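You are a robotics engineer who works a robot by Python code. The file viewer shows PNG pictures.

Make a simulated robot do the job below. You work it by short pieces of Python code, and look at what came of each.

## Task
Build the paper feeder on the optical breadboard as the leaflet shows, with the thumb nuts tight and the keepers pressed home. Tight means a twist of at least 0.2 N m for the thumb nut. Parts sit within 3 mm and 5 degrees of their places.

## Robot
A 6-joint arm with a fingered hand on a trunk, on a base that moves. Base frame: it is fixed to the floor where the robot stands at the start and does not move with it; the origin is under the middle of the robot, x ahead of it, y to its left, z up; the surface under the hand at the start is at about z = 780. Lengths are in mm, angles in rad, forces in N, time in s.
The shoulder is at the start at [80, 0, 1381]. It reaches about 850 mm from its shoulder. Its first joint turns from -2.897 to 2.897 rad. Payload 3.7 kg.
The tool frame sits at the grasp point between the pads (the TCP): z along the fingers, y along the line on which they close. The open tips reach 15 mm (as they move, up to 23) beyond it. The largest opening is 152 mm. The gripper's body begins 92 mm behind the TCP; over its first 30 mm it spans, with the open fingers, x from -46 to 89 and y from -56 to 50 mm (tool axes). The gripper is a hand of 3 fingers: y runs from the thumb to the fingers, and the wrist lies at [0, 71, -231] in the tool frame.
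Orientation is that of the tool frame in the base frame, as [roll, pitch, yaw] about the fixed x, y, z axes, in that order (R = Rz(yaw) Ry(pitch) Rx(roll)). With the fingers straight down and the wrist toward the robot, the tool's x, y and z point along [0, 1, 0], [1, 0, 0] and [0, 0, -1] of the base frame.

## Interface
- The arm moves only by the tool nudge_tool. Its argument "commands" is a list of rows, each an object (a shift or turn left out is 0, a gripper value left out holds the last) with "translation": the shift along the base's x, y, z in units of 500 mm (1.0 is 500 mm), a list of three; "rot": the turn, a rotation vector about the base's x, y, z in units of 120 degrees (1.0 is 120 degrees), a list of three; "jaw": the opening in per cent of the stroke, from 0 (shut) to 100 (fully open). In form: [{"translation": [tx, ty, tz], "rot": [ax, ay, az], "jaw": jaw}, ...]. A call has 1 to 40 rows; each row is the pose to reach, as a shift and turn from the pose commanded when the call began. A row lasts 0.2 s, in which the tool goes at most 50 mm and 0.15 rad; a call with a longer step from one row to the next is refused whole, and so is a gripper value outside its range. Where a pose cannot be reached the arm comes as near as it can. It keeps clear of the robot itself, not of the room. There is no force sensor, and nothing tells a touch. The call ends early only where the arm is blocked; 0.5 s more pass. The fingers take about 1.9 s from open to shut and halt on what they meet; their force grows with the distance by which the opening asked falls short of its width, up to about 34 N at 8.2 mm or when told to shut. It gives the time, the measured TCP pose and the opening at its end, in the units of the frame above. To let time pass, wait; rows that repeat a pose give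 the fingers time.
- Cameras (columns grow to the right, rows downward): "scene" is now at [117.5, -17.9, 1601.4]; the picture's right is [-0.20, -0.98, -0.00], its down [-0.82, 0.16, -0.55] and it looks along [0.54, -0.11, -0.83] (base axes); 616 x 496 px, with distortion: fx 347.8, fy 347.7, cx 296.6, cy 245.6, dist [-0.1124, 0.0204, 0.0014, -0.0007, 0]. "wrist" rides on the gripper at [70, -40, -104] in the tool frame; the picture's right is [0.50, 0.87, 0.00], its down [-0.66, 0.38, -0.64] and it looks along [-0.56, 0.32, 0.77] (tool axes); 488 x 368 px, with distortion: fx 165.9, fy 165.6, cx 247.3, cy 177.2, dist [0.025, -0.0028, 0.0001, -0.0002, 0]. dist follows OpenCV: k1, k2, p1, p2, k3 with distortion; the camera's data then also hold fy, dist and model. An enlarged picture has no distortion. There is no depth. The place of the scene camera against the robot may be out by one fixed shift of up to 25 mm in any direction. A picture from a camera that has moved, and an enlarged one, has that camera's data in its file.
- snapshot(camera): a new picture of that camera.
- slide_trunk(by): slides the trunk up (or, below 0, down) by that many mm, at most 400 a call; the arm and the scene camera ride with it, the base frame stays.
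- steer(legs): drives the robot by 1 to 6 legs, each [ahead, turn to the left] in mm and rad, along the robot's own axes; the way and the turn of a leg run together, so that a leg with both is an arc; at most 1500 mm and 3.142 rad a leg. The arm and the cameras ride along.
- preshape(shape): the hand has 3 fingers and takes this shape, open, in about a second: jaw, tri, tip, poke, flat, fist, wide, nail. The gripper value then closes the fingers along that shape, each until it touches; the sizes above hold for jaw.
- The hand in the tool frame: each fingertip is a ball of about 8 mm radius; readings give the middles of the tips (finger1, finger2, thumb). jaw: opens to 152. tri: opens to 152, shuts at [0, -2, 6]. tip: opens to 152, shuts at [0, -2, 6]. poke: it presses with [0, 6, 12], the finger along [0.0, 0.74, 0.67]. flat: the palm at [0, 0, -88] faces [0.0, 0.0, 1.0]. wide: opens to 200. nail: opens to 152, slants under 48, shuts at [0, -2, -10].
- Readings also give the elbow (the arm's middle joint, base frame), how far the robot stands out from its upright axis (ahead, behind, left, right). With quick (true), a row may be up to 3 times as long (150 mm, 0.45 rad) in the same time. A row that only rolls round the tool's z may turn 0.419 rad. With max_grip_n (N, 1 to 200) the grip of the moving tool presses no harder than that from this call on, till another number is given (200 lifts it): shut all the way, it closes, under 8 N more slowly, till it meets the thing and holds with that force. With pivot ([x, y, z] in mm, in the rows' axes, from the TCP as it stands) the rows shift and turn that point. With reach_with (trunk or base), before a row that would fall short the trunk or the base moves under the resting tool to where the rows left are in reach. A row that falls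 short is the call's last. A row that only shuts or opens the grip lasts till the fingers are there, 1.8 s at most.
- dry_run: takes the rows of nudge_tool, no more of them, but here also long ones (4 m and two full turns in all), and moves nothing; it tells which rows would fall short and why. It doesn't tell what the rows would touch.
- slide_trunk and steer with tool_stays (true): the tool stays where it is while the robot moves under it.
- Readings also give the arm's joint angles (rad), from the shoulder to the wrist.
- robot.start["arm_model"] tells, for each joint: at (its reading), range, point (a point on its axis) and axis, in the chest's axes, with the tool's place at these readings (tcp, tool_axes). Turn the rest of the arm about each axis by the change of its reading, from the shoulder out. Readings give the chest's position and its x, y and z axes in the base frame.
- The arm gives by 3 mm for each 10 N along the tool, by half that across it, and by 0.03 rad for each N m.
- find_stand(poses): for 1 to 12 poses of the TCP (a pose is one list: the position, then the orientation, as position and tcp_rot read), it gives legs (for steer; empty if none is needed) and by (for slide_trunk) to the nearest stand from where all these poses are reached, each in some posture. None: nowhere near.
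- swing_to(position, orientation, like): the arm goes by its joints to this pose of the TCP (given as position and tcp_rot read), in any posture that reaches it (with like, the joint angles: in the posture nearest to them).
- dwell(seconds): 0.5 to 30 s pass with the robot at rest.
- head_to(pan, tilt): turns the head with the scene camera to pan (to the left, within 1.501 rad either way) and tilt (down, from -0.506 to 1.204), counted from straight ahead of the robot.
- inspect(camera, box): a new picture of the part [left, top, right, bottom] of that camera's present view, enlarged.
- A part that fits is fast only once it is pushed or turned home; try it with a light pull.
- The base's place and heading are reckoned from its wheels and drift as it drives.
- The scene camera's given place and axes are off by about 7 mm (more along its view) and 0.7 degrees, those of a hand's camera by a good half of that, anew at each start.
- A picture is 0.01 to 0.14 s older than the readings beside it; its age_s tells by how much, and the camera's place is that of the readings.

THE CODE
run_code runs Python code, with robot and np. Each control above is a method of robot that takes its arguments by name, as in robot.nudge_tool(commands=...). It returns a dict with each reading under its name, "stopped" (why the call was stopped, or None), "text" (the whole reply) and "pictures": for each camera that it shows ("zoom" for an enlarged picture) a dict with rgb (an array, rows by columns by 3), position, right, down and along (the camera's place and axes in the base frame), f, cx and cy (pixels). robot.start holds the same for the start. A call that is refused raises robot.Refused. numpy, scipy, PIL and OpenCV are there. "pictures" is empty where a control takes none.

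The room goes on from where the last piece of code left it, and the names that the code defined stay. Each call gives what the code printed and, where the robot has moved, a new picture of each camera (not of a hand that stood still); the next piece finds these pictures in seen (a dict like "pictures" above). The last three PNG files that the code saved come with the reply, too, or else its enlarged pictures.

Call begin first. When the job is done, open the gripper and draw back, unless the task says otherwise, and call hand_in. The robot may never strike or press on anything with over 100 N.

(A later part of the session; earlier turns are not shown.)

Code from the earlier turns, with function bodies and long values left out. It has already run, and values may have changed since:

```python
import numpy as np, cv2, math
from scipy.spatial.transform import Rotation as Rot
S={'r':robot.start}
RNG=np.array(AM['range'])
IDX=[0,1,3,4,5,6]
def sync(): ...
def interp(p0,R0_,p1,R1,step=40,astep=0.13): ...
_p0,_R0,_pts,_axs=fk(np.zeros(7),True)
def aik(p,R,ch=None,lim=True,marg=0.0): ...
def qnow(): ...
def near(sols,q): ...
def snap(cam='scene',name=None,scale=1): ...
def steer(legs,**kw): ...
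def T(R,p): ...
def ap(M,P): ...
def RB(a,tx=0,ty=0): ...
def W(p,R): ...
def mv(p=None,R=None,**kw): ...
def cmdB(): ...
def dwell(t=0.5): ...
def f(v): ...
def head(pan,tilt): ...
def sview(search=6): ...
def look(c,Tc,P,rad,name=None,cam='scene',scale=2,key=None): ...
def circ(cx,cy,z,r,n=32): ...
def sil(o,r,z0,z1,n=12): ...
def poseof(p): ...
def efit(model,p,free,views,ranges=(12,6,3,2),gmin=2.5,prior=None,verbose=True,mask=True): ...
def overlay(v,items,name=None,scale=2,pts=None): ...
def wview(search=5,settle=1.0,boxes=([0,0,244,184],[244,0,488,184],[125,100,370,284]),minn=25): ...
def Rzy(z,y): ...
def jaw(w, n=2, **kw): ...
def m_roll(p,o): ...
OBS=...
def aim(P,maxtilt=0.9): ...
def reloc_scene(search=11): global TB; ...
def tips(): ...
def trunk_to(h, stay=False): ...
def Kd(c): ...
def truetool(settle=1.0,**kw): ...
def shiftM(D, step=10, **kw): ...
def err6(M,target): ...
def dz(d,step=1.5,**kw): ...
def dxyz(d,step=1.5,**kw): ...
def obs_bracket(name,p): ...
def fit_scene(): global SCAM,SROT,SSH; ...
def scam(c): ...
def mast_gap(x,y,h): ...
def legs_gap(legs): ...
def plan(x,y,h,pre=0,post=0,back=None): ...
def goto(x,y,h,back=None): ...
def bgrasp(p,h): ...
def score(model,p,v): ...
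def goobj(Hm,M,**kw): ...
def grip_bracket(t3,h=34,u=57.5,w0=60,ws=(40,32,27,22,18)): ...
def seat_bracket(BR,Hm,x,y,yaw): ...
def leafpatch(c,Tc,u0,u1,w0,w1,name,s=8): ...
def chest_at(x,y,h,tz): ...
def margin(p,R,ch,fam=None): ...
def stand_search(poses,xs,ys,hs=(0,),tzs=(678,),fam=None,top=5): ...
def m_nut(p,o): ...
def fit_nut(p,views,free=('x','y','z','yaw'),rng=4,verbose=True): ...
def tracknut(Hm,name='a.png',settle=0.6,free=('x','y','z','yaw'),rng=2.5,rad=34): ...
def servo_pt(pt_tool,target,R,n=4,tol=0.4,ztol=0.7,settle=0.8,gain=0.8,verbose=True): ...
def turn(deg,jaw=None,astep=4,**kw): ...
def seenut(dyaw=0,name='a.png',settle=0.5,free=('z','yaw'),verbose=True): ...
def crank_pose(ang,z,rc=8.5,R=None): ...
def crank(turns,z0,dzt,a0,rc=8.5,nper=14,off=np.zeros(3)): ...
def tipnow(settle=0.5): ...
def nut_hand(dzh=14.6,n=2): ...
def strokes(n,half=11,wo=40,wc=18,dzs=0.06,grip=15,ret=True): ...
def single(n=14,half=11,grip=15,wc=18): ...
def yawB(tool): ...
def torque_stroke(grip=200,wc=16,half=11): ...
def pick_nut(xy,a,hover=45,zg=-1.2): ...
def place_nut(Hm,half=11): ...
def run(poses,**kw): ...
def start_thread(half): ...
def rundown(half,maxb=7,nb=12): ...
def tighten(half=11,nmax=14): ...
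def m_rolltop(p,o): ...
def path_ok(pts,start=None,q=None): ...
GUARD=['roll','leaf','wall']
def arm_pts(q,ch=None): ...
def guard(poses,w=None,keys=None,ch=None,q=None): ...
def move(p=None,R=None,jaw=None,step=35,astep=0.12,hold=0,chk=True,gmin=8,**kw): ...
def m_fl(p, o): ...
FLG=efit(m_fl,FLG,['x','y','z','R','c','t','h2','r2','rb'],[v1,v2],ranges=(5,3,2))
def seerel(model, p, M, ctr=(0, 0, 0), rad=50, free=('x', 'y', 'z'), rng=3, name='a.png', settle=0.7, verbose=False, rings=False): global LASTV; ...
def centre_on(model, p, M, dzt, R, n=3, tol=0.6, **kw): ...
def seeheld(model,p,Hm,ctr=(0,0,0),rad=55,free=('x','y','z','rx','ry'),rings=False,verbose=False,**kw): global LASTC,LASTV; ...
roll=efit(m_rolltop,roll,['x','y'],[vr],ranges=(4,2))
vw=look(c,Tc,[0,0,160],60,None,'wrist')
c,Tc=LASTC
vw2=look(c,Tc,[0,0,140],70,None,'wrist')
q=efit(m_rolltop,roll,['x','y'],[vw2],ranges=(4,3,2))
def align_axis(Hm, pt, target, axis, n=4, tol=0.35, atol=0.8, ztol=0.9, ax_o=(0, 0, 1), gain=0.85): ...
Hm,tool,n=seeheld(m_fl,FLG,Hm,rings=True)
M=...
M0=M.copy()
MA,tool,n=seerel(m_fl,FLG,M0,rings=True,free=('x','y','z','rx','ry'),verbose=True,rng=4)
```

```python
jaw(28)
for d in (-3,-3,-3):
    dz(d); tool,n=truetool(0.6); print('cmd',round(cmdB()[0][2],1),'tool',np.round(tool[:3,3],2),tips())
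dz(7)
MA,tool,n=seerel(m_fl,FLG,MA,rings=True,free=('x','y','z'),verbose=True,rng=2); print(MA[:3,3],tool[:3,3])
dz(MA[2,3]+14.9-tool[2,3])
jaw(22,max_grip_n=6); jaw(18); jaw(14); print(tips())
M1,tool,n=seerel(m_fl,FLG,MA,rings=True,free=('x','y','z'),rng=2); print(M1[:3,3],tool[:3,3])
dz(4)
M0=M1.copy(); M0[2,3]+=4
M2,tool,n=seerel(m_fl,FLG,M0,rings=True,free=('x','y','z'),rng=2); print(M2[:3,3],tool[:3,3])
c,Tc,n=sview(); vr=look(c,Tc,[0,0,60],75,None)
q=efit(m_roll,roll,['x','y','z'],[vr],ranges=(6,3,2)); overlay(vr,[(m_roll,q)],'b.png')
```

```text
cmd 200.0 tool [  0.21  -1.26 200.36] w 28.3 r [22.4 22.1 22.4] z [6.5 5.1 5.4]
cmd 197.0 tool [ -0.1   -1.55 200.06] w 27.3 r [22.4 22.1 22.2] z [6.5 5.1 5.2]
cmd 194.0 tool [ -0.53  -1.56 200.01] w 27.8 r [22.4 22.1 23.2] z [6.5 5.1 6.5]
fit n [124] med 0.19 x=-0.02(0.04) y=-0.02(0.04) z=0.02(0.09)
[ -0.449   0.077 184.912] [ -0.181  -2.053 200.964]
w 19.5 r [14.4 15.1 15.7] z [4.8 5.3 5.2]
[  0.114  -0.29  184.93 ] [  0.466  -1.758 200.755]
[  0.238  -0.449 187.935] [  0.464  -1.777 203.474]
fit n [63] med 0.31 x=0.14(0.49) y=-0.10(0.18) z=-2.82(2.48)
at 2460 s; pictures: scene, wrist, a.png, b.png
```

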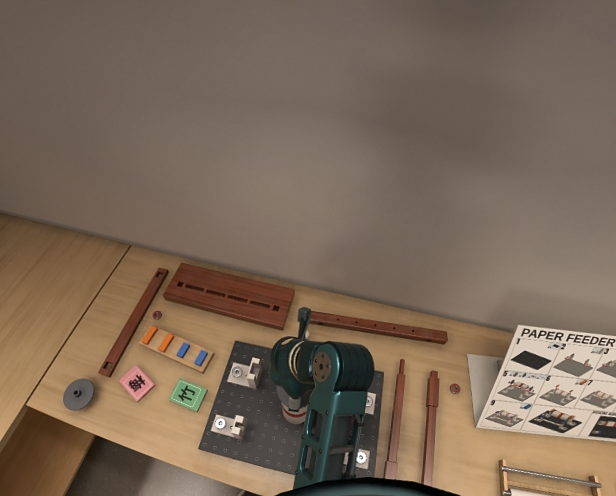

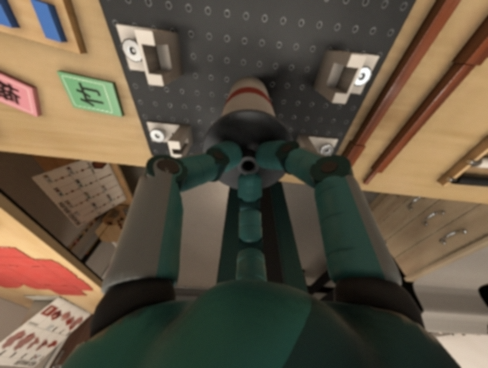

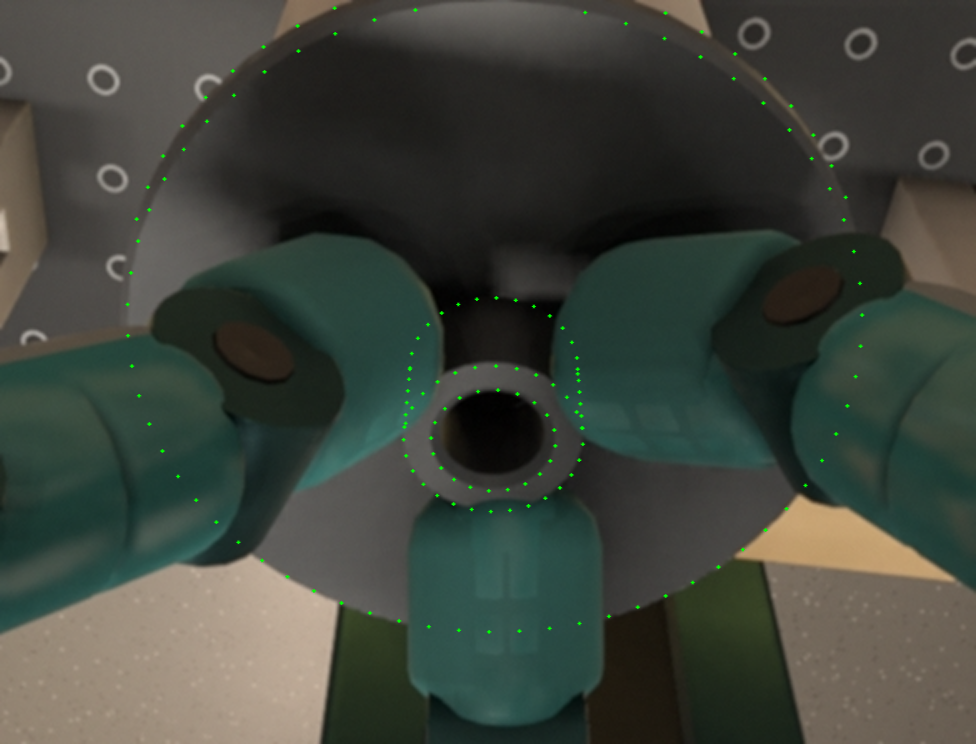

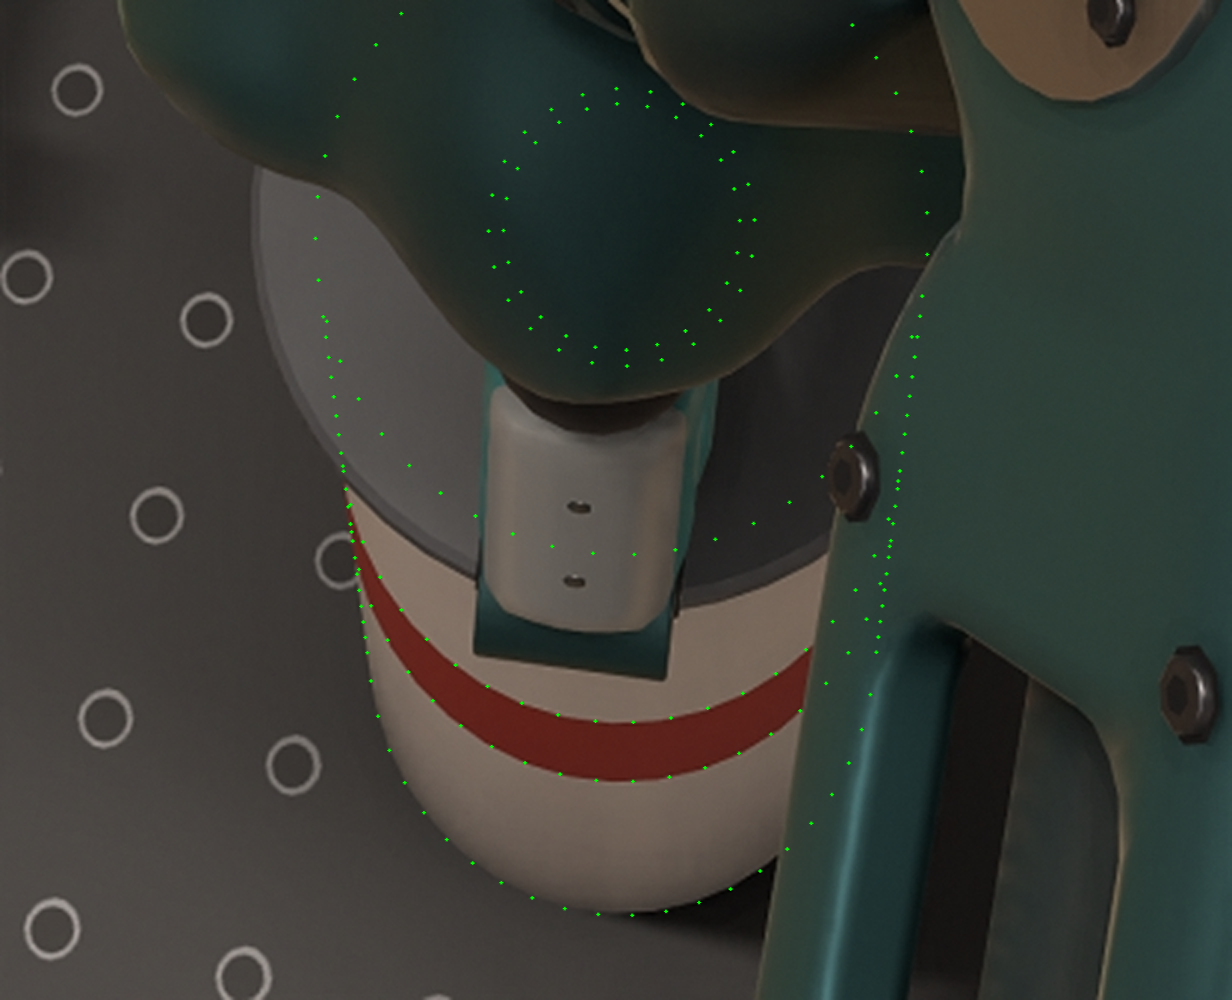

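```python
def m_rollside(p,o):
    E=[circ(0,0,0,p['R'],48),circ(0,0,p['L']/2+p['b'],p['R'],48),circ(0,0,p['L']/2-p['b'],p['R'],48)]+sil(o,p['R'],0,p['L']*0.8,30)
    return E,[('c',p['R'],0,p['L'])]
c,Tc,n=wview(settle=0); vw=look(c,Tc,[0,0,70],70,None,'wrist')
q=efit(m_rollside,roll,['x','y','z'],[vw],ranges=(6,3,2)); overlay(vw,[(m_rollside,q)],'b.png')
dz(-3); jaw(26); jaw(40)
MA,tool,n=seerel(m_fl,FLG,MA,rings=True,free=('x','y','z'),verbose=True,rng=2); print(MA[:3,3],tool[:3,3])
```

```text
fit n [110] med 0.2 x=0.01(0.06) y=-0.20(0.03) z=0.24(0.38)
fit n [119] med 0.14 x=0.52(0.04) y=-0.11(0.03) z=-0.02(0.08)
[ -0.087  -0.312 184.888] [  0.603  -1.715 200.818]
at 2464 s; pictures: scene, wrist, b.png, a.png
```

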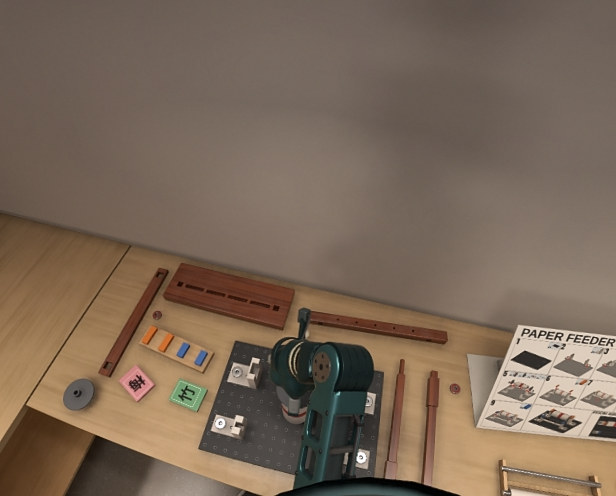

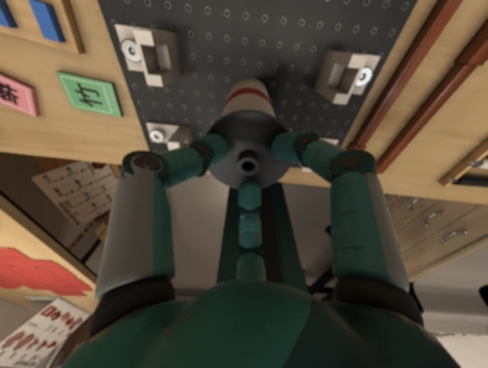

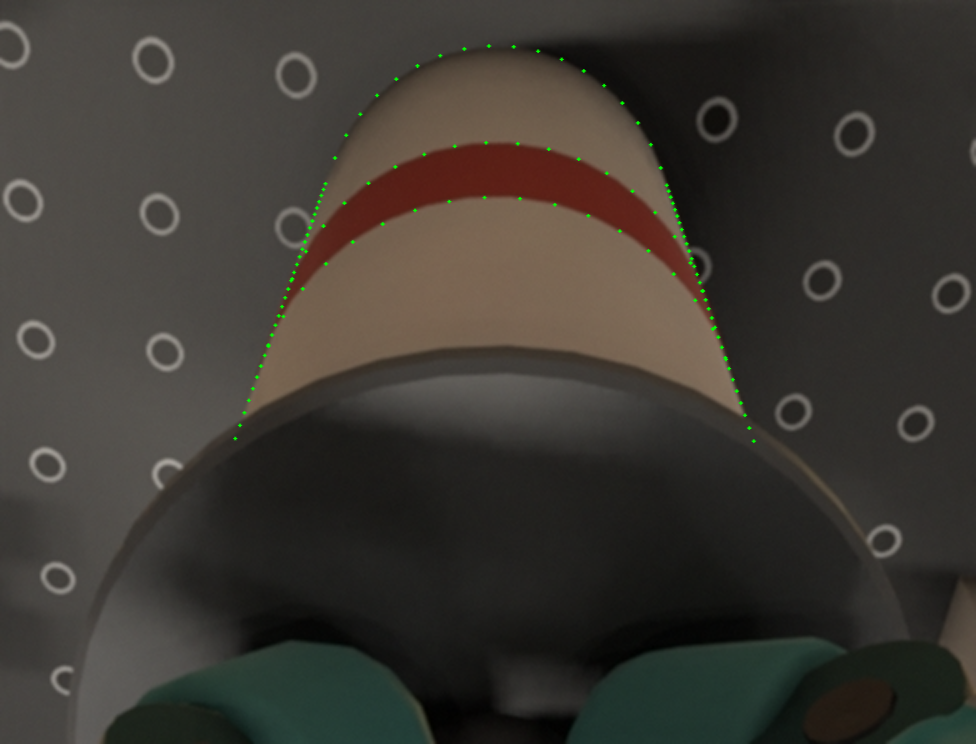

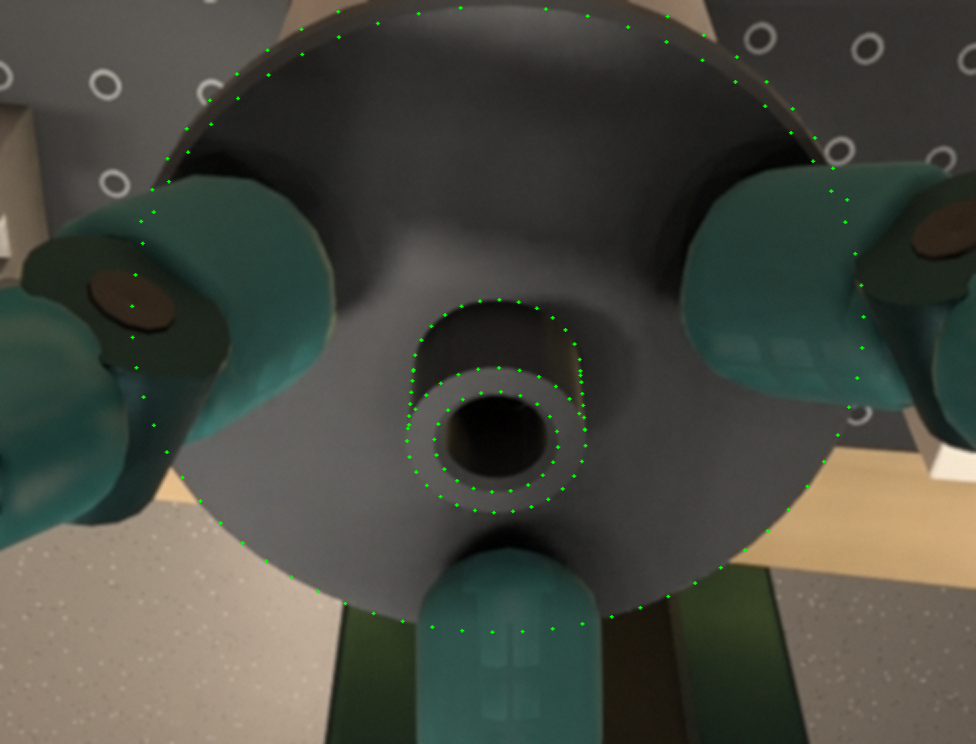

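```python
dz(50,step=15)
FLG.update(t=5,c2=1,h1=19.5)
OBS['roll']=('c',T(np.eye(3),[0,-0.2,0]),40,0,198); GUARD[:]=['roll','leaf','wall']
def Rax(axis,deg): return Rot.from_rotvec(np.array(axis,float)/np.linalg.norm(axis)*np.radians(deg)).as_matrix()
def seq_ok(poses,ch,fam=None):
    # best worst-case joint margin along a continuous path
    best=(-1,None)
    ps=[]
    for (a,A),(b,B) in zip(poses[:-1],poses[1:]): ps+=interp(np.array(a,float),A,np.array(b,float),B,40,0.15)
    for q in aik(*W(np.array(poses[0][0],float),poses[0][1]),ch):
        if q[3]<0.3: continue
        if fam is not None and (q[5]>0 or np.sign(-q[6])!=fam): continue
        q0=q; m=9
        for p,R in ps:
            s=near([x for x in aik(*W(p,R),ch) if x[3]>0.23],q)
            if s is None or np.abs(s-q).max()>0.6: m=-1; break
            q=s; m=min(m,np.min(np.minimum(q-RNG[:,0],RNG[:,1]-q)[IDX]),(q[3]-0.3)*0.7,abs(q[5])-0.1)
        if m>best[0]: best=(m,q0,q)
    return best
def seq_search(poses,xs,ys,hs=(0,),tzs=(678,),fam=None,top=6):
    out=[]
    for x in xs:
        for y in ys:
            for h in hs:
                for tz in tzs:
                    b=seq_ok(poses,chest_at(x,y,h,tz),fam)
                    if b[0]>0: out.append((round(b[0],3),x,y,h,tz,np.round(b[1],2),np.round(b[2],2)))
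    out.sort(key=lambda t:-t[0])
    for o in out[:top]: print(o)
    if not out: print('none')
    return out
RH=Rzy([1,0,0],[0,-1,0]); print(RH)
def arc(yaw,y1):
    ps=[([-41,-695,60],RB(180)),([-41,-695,8],RB(180))]
    for k in range(7):
        th=15*k; ps.append(([-41,-695+(y1+695)*(1-np.cos(np.radians(th))),35+225*np.sin(np.radians(th))],Rax([0,0,1],yaw*k/6)@Rax([1,0,0],-th)@RB(180)))
    return ps
for yaw,y1 in ((0,-600),(45,-600),(45,-500),(90,-500)):
    print(yaw,y1); seq_search(arc(yaw,y1),(-330,-400,-480),(-650,-550,-450,-350),top=3)
print('insert')
for az in (0,30,60):
    R=Rax([0,0,1],az)@RH; print(az); seq_search([([0,0,430],R),([0,0,230],R)],(-330,-400,-480,-560,-640),(-550,-450,-350,-250,-100,100),top=4)
```

```text
[[-0.  0.  1.]
 [ 0. -1.  0.]
 [ 1.  0.  0.]]
0 -600
none
45 -600
none
45 -500
none
90 -500
none
insert
0
(np.float64(0.434), -640, -100, 0, 678, array([-0.09,  0.14,  0.  ,  1.9 ,  1.  , -0.75,  0.72]), array([-0.09,  0.18,  0.  ,  1.06,  2.01, -0.68, -0.54]))
(np.float64(0.363), -640, 100, 0, 678, array([ 0.48,  0.25,  0.  ,  1.74,  1.4 , -1.21,  0.45]), array([ 0.48,  0.34,  0.  ,  0.82,  1.74, -1.21, -0.44]))
(np.float64(0.351), -560, 100, 0, 678, array([ 0.6 ,  0.06,  0.  ,  2.  ,  1.44, -1.33,  0.5 ]), array([ 0.6 ,  0.08,  0.  ,  1.19,  1.65, -1.31, -0.31]))
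(np.float64(0.315), -400, -350, 0, 678, array([-1.26,  0.03,  0.  ,  2.03,  2.21,  0.73, -0.78]), array([-1.26,  0.05,  0.  ,  1.23,  1.14,  0.63,  0.51]))
30
(np.float64(0.417), -560, -350, 0, 678, array([-0.5 ,  0.22,  0.  ,  1.78,  1.13, -0.82,  0.61]), array([-0.5 ,  0.29,  0.  ,  0.9 ,  1.98, -0.8 , -0.55]))
(np.float64(0.417), -560, -100, 0, 678, array([ 0.24,  0.12,  0.  ,  1.92,  1.52, -1.47,  0.47]), array([ 0.24,  0.16,  0.  ,  1.09,  1.61, -1.47, -0.33]))
(np.float64(0.414), -560, -250, 0, 678, array([-0.23,  0.12,  0.  ,  1.92,  1.29, -1.06,  0.54]), array([-0.23,  0.15,  0.  ,  1.09,  1.77, -1.03, -0.38]))
(np.float64(0.322), -480, -350, 0, 678, array([-0.63,  0.03,  0.  ,  2.03,  0.96, -0.75,  0.76]), array([-0.63,  0.05,  0.  ,  1.23,  1.98, -0.65, -0.5 ]))
60
(np.float64(0.467), -400, -450, 0, 678, array([-0.68,  0.17,  0.  ,  1.86,  1.33, -1.12,  0.51]), array([-0.68,  0.22,  0.  ,  1.  ,  1.76, -1.1 , -0.39]))
(np.float64(0.397), -480, -350, 0, 678, array([-0.32,  0.23,  0.  ,  1.77,  1.51, -1.44,  0.43]), array([-0.32,  0.31,  0.  ,  0.87,  1.63, -1.44, -0.4 ]))
(np.float64(0.366), -330, -550, 0, 678, array([-1.01,  0.25,  0.  ,  1.74,  1.15, -0.82,  0.59]), array([-1.01,  0.33,  0.  ,  0.82,  1.99, -0.82, -0.58]))
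(np.float64(0.317), -330, -450, 0, 678, array([-0.83,  0.02,  0.  ,  2.04,  1.22, -1.  ,  0.59]), array([-0.83,  0.04,  0.  ,  1.24,  1.79, -0.95, -0.36]))
at 2465 s; pictures: scene, wrist
```

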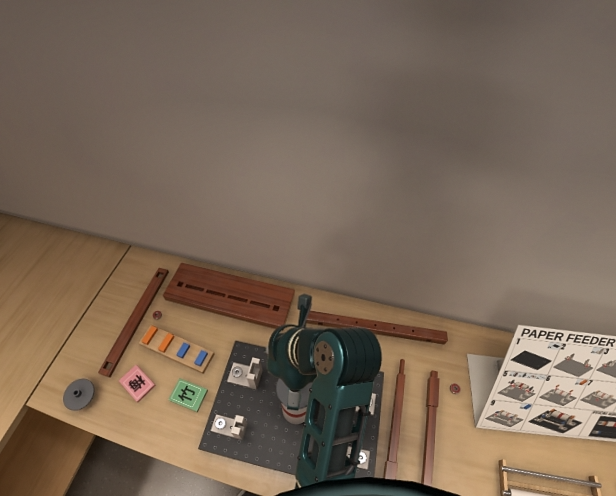

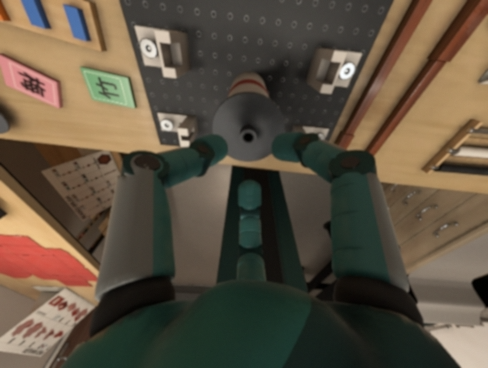

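```python
print(_R0)
def arc2(yaw,p1,pw=1.0):
    ps=[([-41,-695,60],RB(180)),([-41,-695,8],RB(180))]
    for k in range(7):
        th=15*k; s=k/6; ps.append(([-41+(p1[0]+41)*s,-695+(p1[1]+695)*s,35+225*np.sin(np.radians(th))],Rax([0,0,1],yaw*s**pw)@Rax([1,0,0],-th)@RB(180)))
    return ps
print('pick only'); seq_search(arc2(0,(0,0))[:2],(-330,-400,-480),(-800,-650,-550,-450,-350),tzs=(620,678),top=6)
for yaw,p1 in ((30,(-41,-695)),(60,(-41,-695)),(60,(-41,-600)),(90,(-41,-600)),(90,(-41,-695)),(120,(-41,-500))):
    print(yaw,p1); seq_search(arc2(yaw,p1),(-330,-400,-480,-560),(-650,-550,-450,-350),tzs=(620,678),top=2)
```

```text
[[-0.     0.766  0.643]
 [ 1.     0.     0.   ]
 [-0.     0.643 -0.766]]
pick only
(np.float64(0.584), -480, -450, 0, 620, array([ 0.71,  0.24,  0.  ,  1.44,  0.47, -1.16,  2.36]), array([ 0.71,  0.26,  0.  ,  1.21,  0.53, -0.97,  2.25]))
(np.float64(0.563), -330, -350, 0, 620, array([ 1.19,  0.22,  0.  ,  1.47,  0.65, -1.42,  1.94]), array([ 1.19,  0.24,  0.  ,  1.24,  0.68, -1.26,  1.81]))
(np.float64(0.543), -400, -350, 0, 620, array([ 1.03,  0.32,  0.  ,  1.33,  0.61, -1.29,  2.05]), array([ 1.03,  0.35,  0.  ,  1.08,  0.66, -1.12,  1.91]))
(np.float64(0.445), -480, -550, 0, 678, array([ 0.47,  0.08,  0.  ,  1.43,  0.38, -0.9 ,  2.53]), array([ 0.47,  0.14,  0.  ,  1.15,  0.47, -0.7 ,  2.41]))
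(np.float64(0.441), -400, -450, 0, 678, array([ 0.87,  0.08,  0.  ,  1.43,  0.58, -1.09,  2.11]), array([ 0.87,  0.13,  0.  ,  1.16,  0.67, -0.91,  1.96]))
(np.float64(0.412), -480, -550, 0, 620, array([ 0.47,  0.07,  0.  ,  1.67,  0.33, -1.11,  2.62]), array([ 0.47,  0.08,  0.  ,  1.45,  0.37, -0.93,  2.54]))
30 (-41, -695)
(np.float64(0.219), -480, -350, 0, 620, array([ 0.88,  0.48,  0.  ,  1.06,  0.58, -1.12,  2.12]), array([ 0.78, -0.12,  0.  ,  1.76,  1.42, -0.44,  0.16]))
(np.float64(0.087), -400, -350, 0, 678, array([ 1.03,  0.36,  0.  ,  1.04,  0.67, -1.09,  1.89]), array([ 1.06, -0.23,  0.  ,  1.64,  1.76, -0.72, -0.25]))
60 (-41, -695)
(np.float64(0.292), -480, -350, 0, 620, array([ 0.88,  0.48,  0.  ,  1.06,  0.58, -1.12,  2.12]), array([ 1.17,  0.05,  0.  ,  1.57,  1.56, -1.34,  0.05]))
(np.float64(0.262), -560, -450, 0, 620, array([ 0.59,  0.45,  0.  ,  1.1 ,  0.44, -0.99,  2.42]), array([ 0.75, -0.05,  0.  ,  1.69,  1.52, -0.93,  0.08]))
60 (-41, -600)
(np.float64(0.129), -480, -350, 0, 620, array([ 0.88,  0.48,  0.  ,  1.06,  0.58, -1.12,  2.12]), array([ 1.01, -0.19,  0.  ,  1.83,  1.54, -1.18,  0.07]))
(np.float64(0.128), -560, -450, 0, 620, array([ 0.59,  0.45,  0.  ,  1.1 ,  0.44, -0.99,  2.42]), array([ 0.44, -0.21,  0.  ,  1.84,  1.49, -0.62,  0.1 ]))
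90 (-41, -600)
(np.float64(0.26), -560, -450, 0, 620, array([ 0.59,  0.45,  0.  ,  1.1 ,  0.44, -0.99,  2.42]), array([ 0.81,  0.02,  0.  ,  1.61,  1.57, -1.51,  0.06]))
(np.float64(0.119), -480, -350, 0, 620, array([ 0.88,  0.48,  0.  ,  1.06,  0.58, -1.12,  2.12]), array([ 1.19,  0.14,  0.  ,  1.46,  1.58, -1.89,  0.03]))
90 (-41, -695)
(np.float64(0.321), -560, -450, 0, 620, array([ 0.59,  0.45,  0.  ,  1.1 ,  0.44, -0.99,  2.42]), array([ 0.99,  0.25,  0.  ,  1.31,  1.57, -1.69, -0.01]))
(np.float64(0.215), -560, -550, 0, 620, array([ 0.38,  0.29,  0.  ,  1.36,  0.28, -1.01,  2.7 ]), array([ 0.8 ,  0.01,  0.  ,  1.63,  1.57, -1.5 ,  0.06]))
120 (-41, -500)
(np.float64(0.171), -560, -550, 0, 620, array([ 0.38,  0.29,  0.  ,  1.36,  0.28, -1.01,  2.7 ]), array([ 0.43,  0.01,  0.  ,  1.62,  1.58, -1.65,  0.06]))
(np.float64(0.154), -560, -550, 0, 678, array([ 0.38,  0.33,  0.  ,  1.09,  0.34, -0.78,  2.6 ]), array([ 0.43,  0.05,  0.  ,  1.36,  1.56, -1.65, -0.17]))
at 2465 s; pictures: none, as the robot has not moved
```

```python
mv([40,-20,290],RB(-125),step=25)
print(S['r']['text'][-900:])
print(legs_gap([[0,-0.9]]))
steer([[0,-0.9]]); dwell(1); sync()
head(-1.45,0.6)
```

```text
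time_s: 2465.8
position: [676.1, -139.7, 1088.6]
tcp_rot: [-3.139, 0.005, -0.746]
width: 41.4
shape: jaw
fingertips: [[24.5, 13.8, 6.2], [-23.8, 14.1, 5.8], [0.9, -28.9, 6.6]]
joint angles: [0.026, 0.056, 0.0, 2.4, 0.625, -1.951, 2.536]
elbow: [437.2, -158.6, 1137.4]
joints allow a turn about the tool's z of: [0.524, 0.0]
trunk travel left (down, up): [-838.0, 2.0]
robot x, y, heading: [305.5, -139.3, -0.146]
stands out: [477.0, 268.0, 304.0, 304.0]
chest position: [308.0, -138.9, 1477.4]
chest axes: [[0.9894, -0.1455, -0.0002], [0.1455, 0.9894, 0.0], [0.0002, -0.0001, 1.0]]
head pan, tilt: [0.216, 0.902]
(72.79055897114128, (np.float64(-326.22552101218497), np.float64(-71.35555188548246), np.float64(-51.697228464671525)))
at 2472 s; pictures: scene, wrist
```

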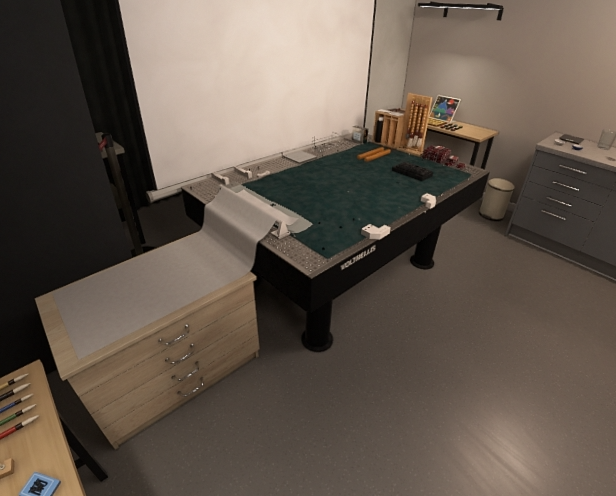

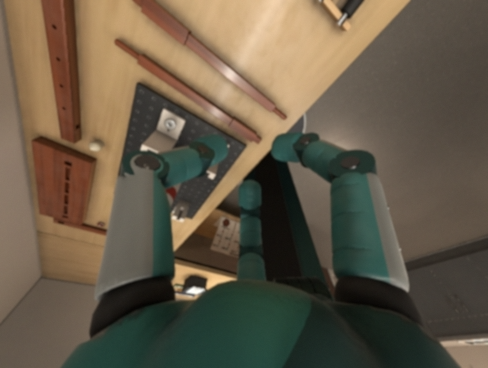

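```python
full=arc2(75,(-41,-695))+[([0,-250,430],Rax([0,0,1],15)@RH),([0,0,430],Rax([0,0,1],30)@RH),([0,0,230],Rax([0,0,1],30)@RH)]
seq_search(full,(-500,-530,-560,-590),(-460,-420,-380,-340),tzs=(580,620,650),top=6)
head(0,0.8)
goto(-550,-400,0,back=False)
reloc_scene()
aim([-60,-560,0]); c=snap('scene'); Tc=scam(c)
v=look(c,Tc,[-90,-600,0],150,'a.png',key='s8_rack')
```

```text
(np.float64(0.321), -590, -460, 0, 580, array([ 0.53,  0.52,  0.  ,  1.15,  0.38, -1.07,  2.53]), array([-0.69,  0.49,  0.  ,  0.97,  1.76, -0.55, -0.22]))
(np.float64(0.265), -590, -420, 0, 580, array([ 0.6 ,  0.6 ,  0.  ,  1.  ,  0.44, -1.04,  2.42]), array([-0.61,  0.39,  0.  ,  1.13,  1.64, -0.61, -0.09]))
(np.float64(0.247), -560, -380, 0, 580, array([ 0.71,  0.6 ,  0.  ,  0.99,  0.49, -1.08,  2.31]), array([-0.57,  0.23,  0.  ,  1.37,  1.53, -0.65,  0.06]))
(np.float64(0.246), -560, -420, 0, 580, array([ 0.64,  0.51,  0.  ,  1.17,  0.44, -1.12,  2.42]), array([-0.66,  0.31,  0.  ,  1.26,  1.57, -0.57, -0.  ]))
(np.float64(0.243), -560, -460, 0, 580, array([ 0.57,  0.43,  0.  ,  1.3 ,  0.39, -1.14,  2.52]), array([-0.73,  0.4 ,  0.  ,  1.12,  1.67, -0.49, -0.11]))
(np.float64(0.206), -560, -420, 0, 620, array([ 0.64,  0.52,  0.  ,  0.98,  0.48, -0.97,  2.33]), array([-0.66,  0.34,  0.  ,  1.06,  1.84, -0.59, -0.32]))
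Traceback (most recent call last):
  File "code132", line 4, in <module>
    goto(-550,-400,0,back=False)
    ~~~~^^^^^^^^^^^^^^^^^^^^^^^^
  File "code54", line 26, in goto
    print('legs',np.round(best[1],2).tolist(),'gap',round(best[2]))
                          ~~~~^^^
TypeError: 'NoneType' object is not subscriptable
at 2475 s; pictures: scene, wrist
```

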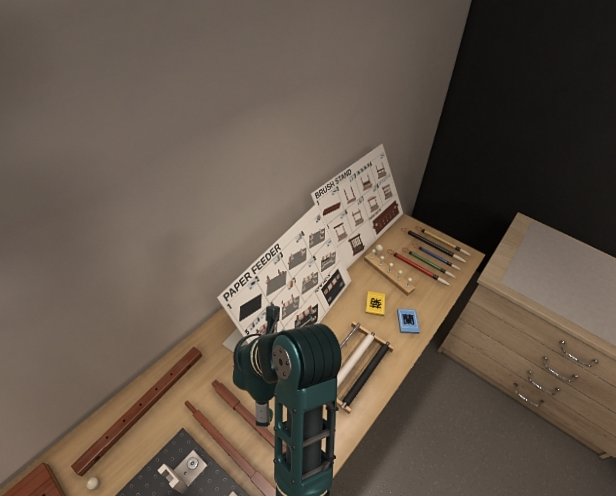

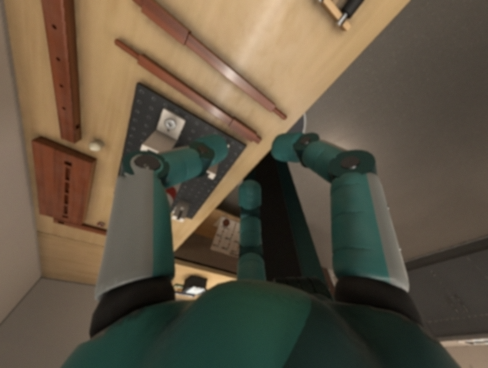

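```python
goto(-575,-450,0,back=True)
reloc_scene()
aim([-60,-560,0]); c=snap('scene'); Tc=scam(c)
v=look(c,Tc,[-90,-600,0],150,'a.png',key='s8_rack')
```

```text
legs [[0.0, 1.83], [-476.13, 0.0], [0.0, -0.92], [40.0, 0.0]] gap 55
reloc scene 104 0.007 [ 6.62  -1.246 -0.766 -0.    -0.    -0.006]
base [-564.41  -456.037    1.731]
at 2491 s; pictures: scene, wrist, loc.png, a.png
```

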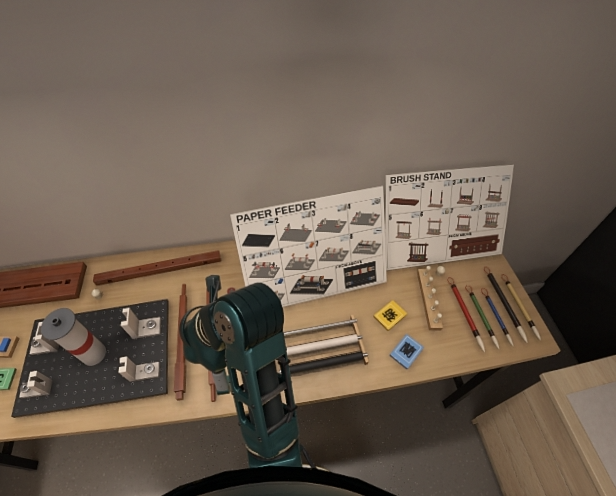

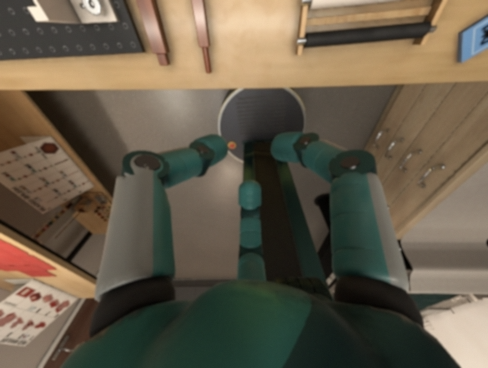

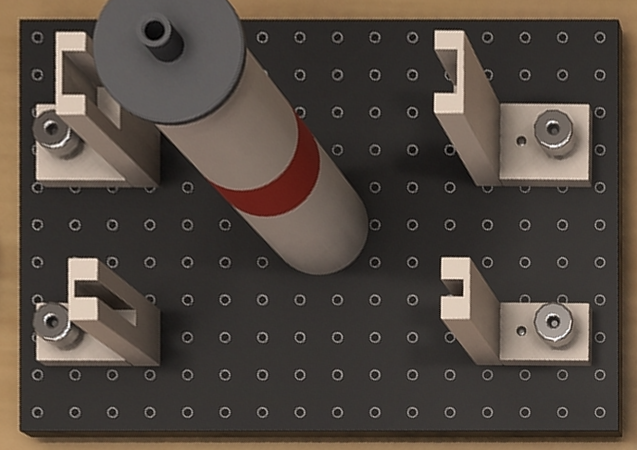

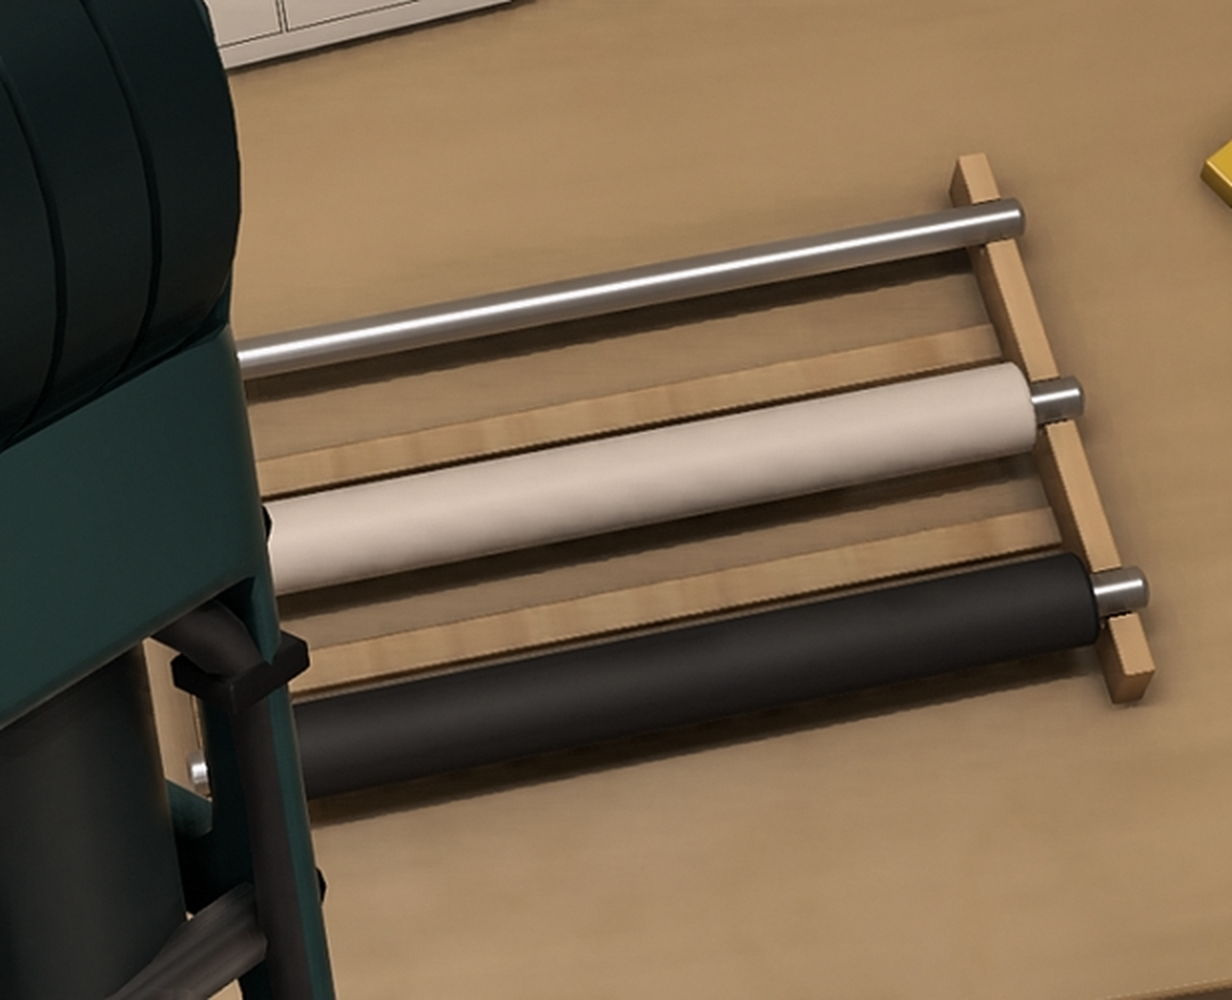

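```python
trunk_to(590)
print(cmdB()[0], qnow())
mv([-110,-560,150],RB(-140),step=30)
c,Tc,n=wview(); print(n)
w1=look(c,Tc,[-90,-603,0],135,'a.png','wrist',key='w8_rack1')
mv([-60,-660,110],RB(180),step=30)
c,Tc,n=wview(); print(n)
w2=look(c,Tc,[-70,-620,0],135,'b.png','wrist',key='w8_rack2')
```

```text
[-200.613 -391.209  200.529] [ 0.024  0.054  0.     2.402  0.618 -1.948  2.541]
0
0
at 2499 s; pictures: scene, wrist, a.png, b.png
```

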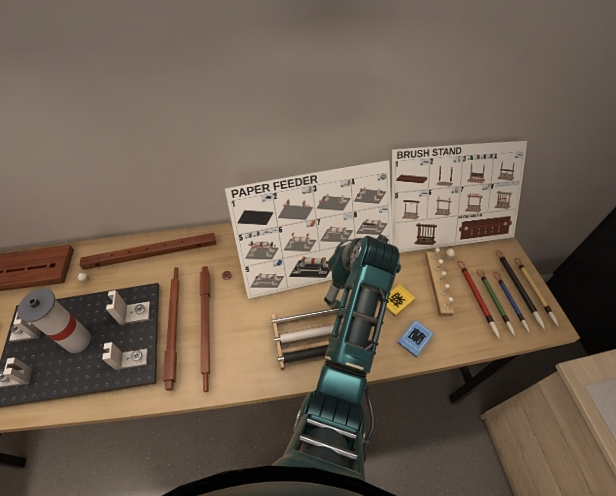

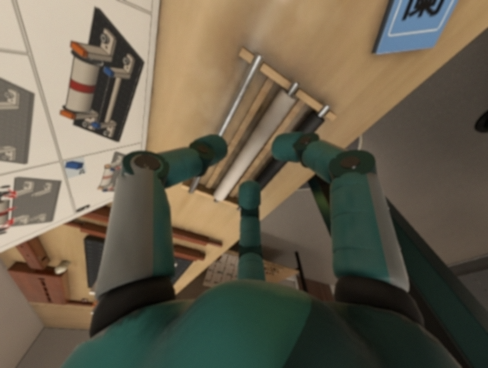

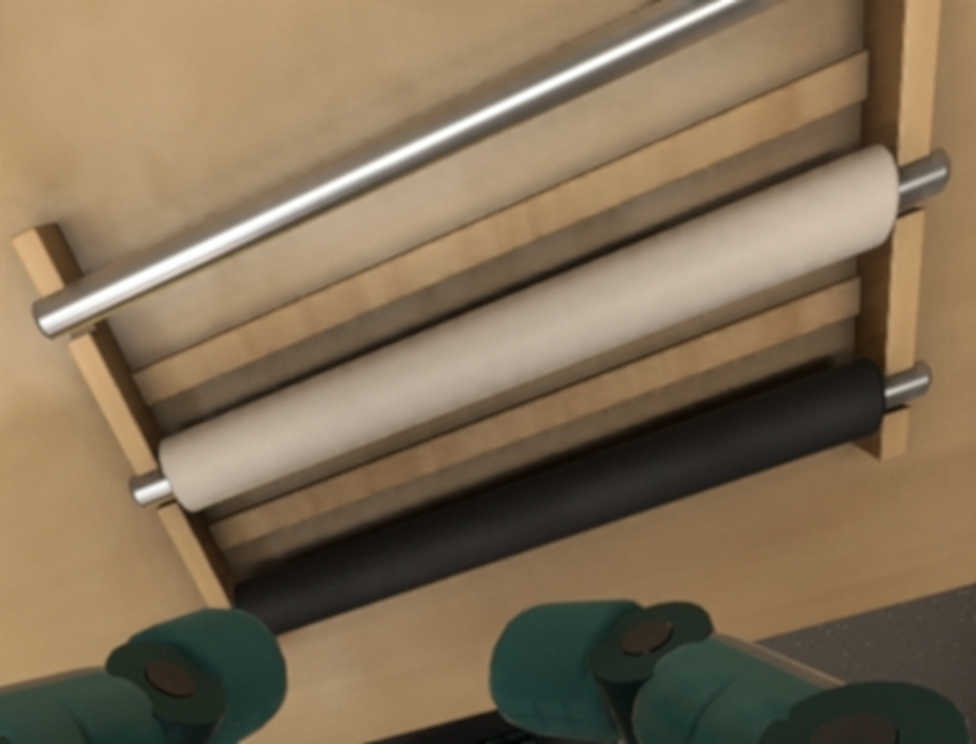

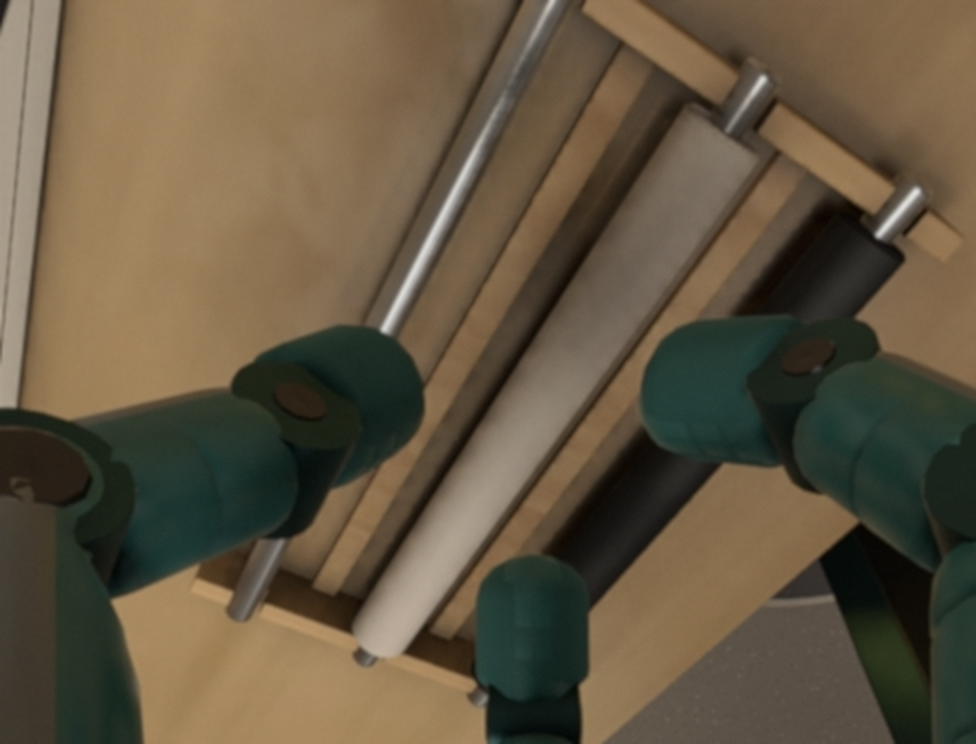

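```python
def m_rod(p,o):
    L=p['L']/2; r=p['r']; c=p.get('c',0.8)
    E=[circ(0,0,L,r-c,14),circ(0,0,-L,r-c,14)]
    if p.get('Rb'):
        b=p['Lb']/2; R=p['Rb']; cb=p.get('cb',1)
        E+=sil(o,R,-b,b,50)+sil(o,r,b+2,L-1,5)+sil(o,r,-L+1,-b-2,5)+[circ(0,0,b,R-cb,20),circ(0,0,-b,R-cb,20)]
        return E,[('c',R-0.1,-b+cb,b-cb),('c',r-0.1,-L+c,L-c)]
    E+=sil(o,r,-L,L,60)
    return E,[('c',r-0.1,-L+c,L-c)]
RY=Rax([1,0,0],-90)
def rodp(x,y,z,**kw): return dict(M=T(RY,[x,y,z]),x=0,y=0,z=0,yaw=0,rx=0,ry=0,L=236,r=5,**kw)
def rebase(q): return dict(q,M=poseof(q),x=0,y=0,z=0,yaw=0,rx=0,ry=0)
c,Tc,n=wview(settle=0); w3=look(c,Tc,[-70,-700,0],70,None,'wrist')
vs=[w1,w2,w3]
def gridfit(model,p,vs,rg=8,st=2):
    best=max(((sum(score(model,dict(p,x=a,y=b),v) for v in vs),a,b) for a in np.arange(-rg,rg+.1,st) for b in np.arange(-rg,rg+.1,st)))
    return dict(p,x=best[1],y=best[2])
WH=efit(m_rod,gridfit(m_rod,rodp(-91.5,-603,2,Rb=11.5,Lb=204),vs),['x','y','z','rx','ry','L','Rb','Lb'],vs,ranges=(12,6,3,2)); WH=rebase(WH)
zz=WH['M'][2,3]; print(WH['M'])
BK=efit(m_rod,gridfit(m_rod,dict(WH,M=T(np.eye(3),[-49,0,0])@WH['M']),vs,4,1),['x','y','z','rx','ry','L','Rb','Lb'],vs,ranges=(6,3,2)); BK=rebase(BK); print(BK['M'][:3,3])
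SF=efit(m_rod,gridfit(m_rod,dict(WH,Rb=0,M=T(np.eye(3),[50,0,0])@WH['M']),vs,4,1),['x','y','z','rx','ry','L'],vs,ranges=(6,3,2)); SF=rebase(SF); print(SF['M'])
for v,nm in zip(vs,'abc'): overlay(v,[(m_rod,WH),(m_rod,BK),(m_rod,SF)],nm+'.png')
```

```text
fit n [145, 142, 65] med 0.18 x=3.34(0.10) y=4.74(0.37) z=0.04(0.14) rx=-1.51(0.21) ry=-0.16(0.05) L=234.84(0.33) Rb=11.19(0.03) Lb=207.51(0.33)
[[   1.       0.      -0.003  -88.155]
 [   0.003   -0.026    1.    -602.959]
 [   0.      -1.      -0.026   -2.744]
 [   0.       0.       0.       1.   ]]
fit n [117, 73, 28] med 0.16 x=0.03(0.19) y=1.80(0.44) z=1.34(0.27) rx=1.72(0.23) ry=0.50(0.10) L=236.08(0.55) Rb=13.05(0.05) Lb=209.57(0.58)
[-137.132 -601.662   -4.582]
fit n [102, 73, 66] med 0.39 x=0.44(0.08) y=30.21(1.09) z=1.80(0.23) rx=17.99(0.63) ry=1.58(0.05) L=240.72(0.59)
[[   1.       0.008    0.024  -37.715]
 [  -0.025    0.284    0.959 -601.959]
 [   0.001   -0.959    0.284  -32.99 ]
 [   0.       0.       0.       1.   ]]
at 2499 s; pictures: a.png, b.png, c.png
```

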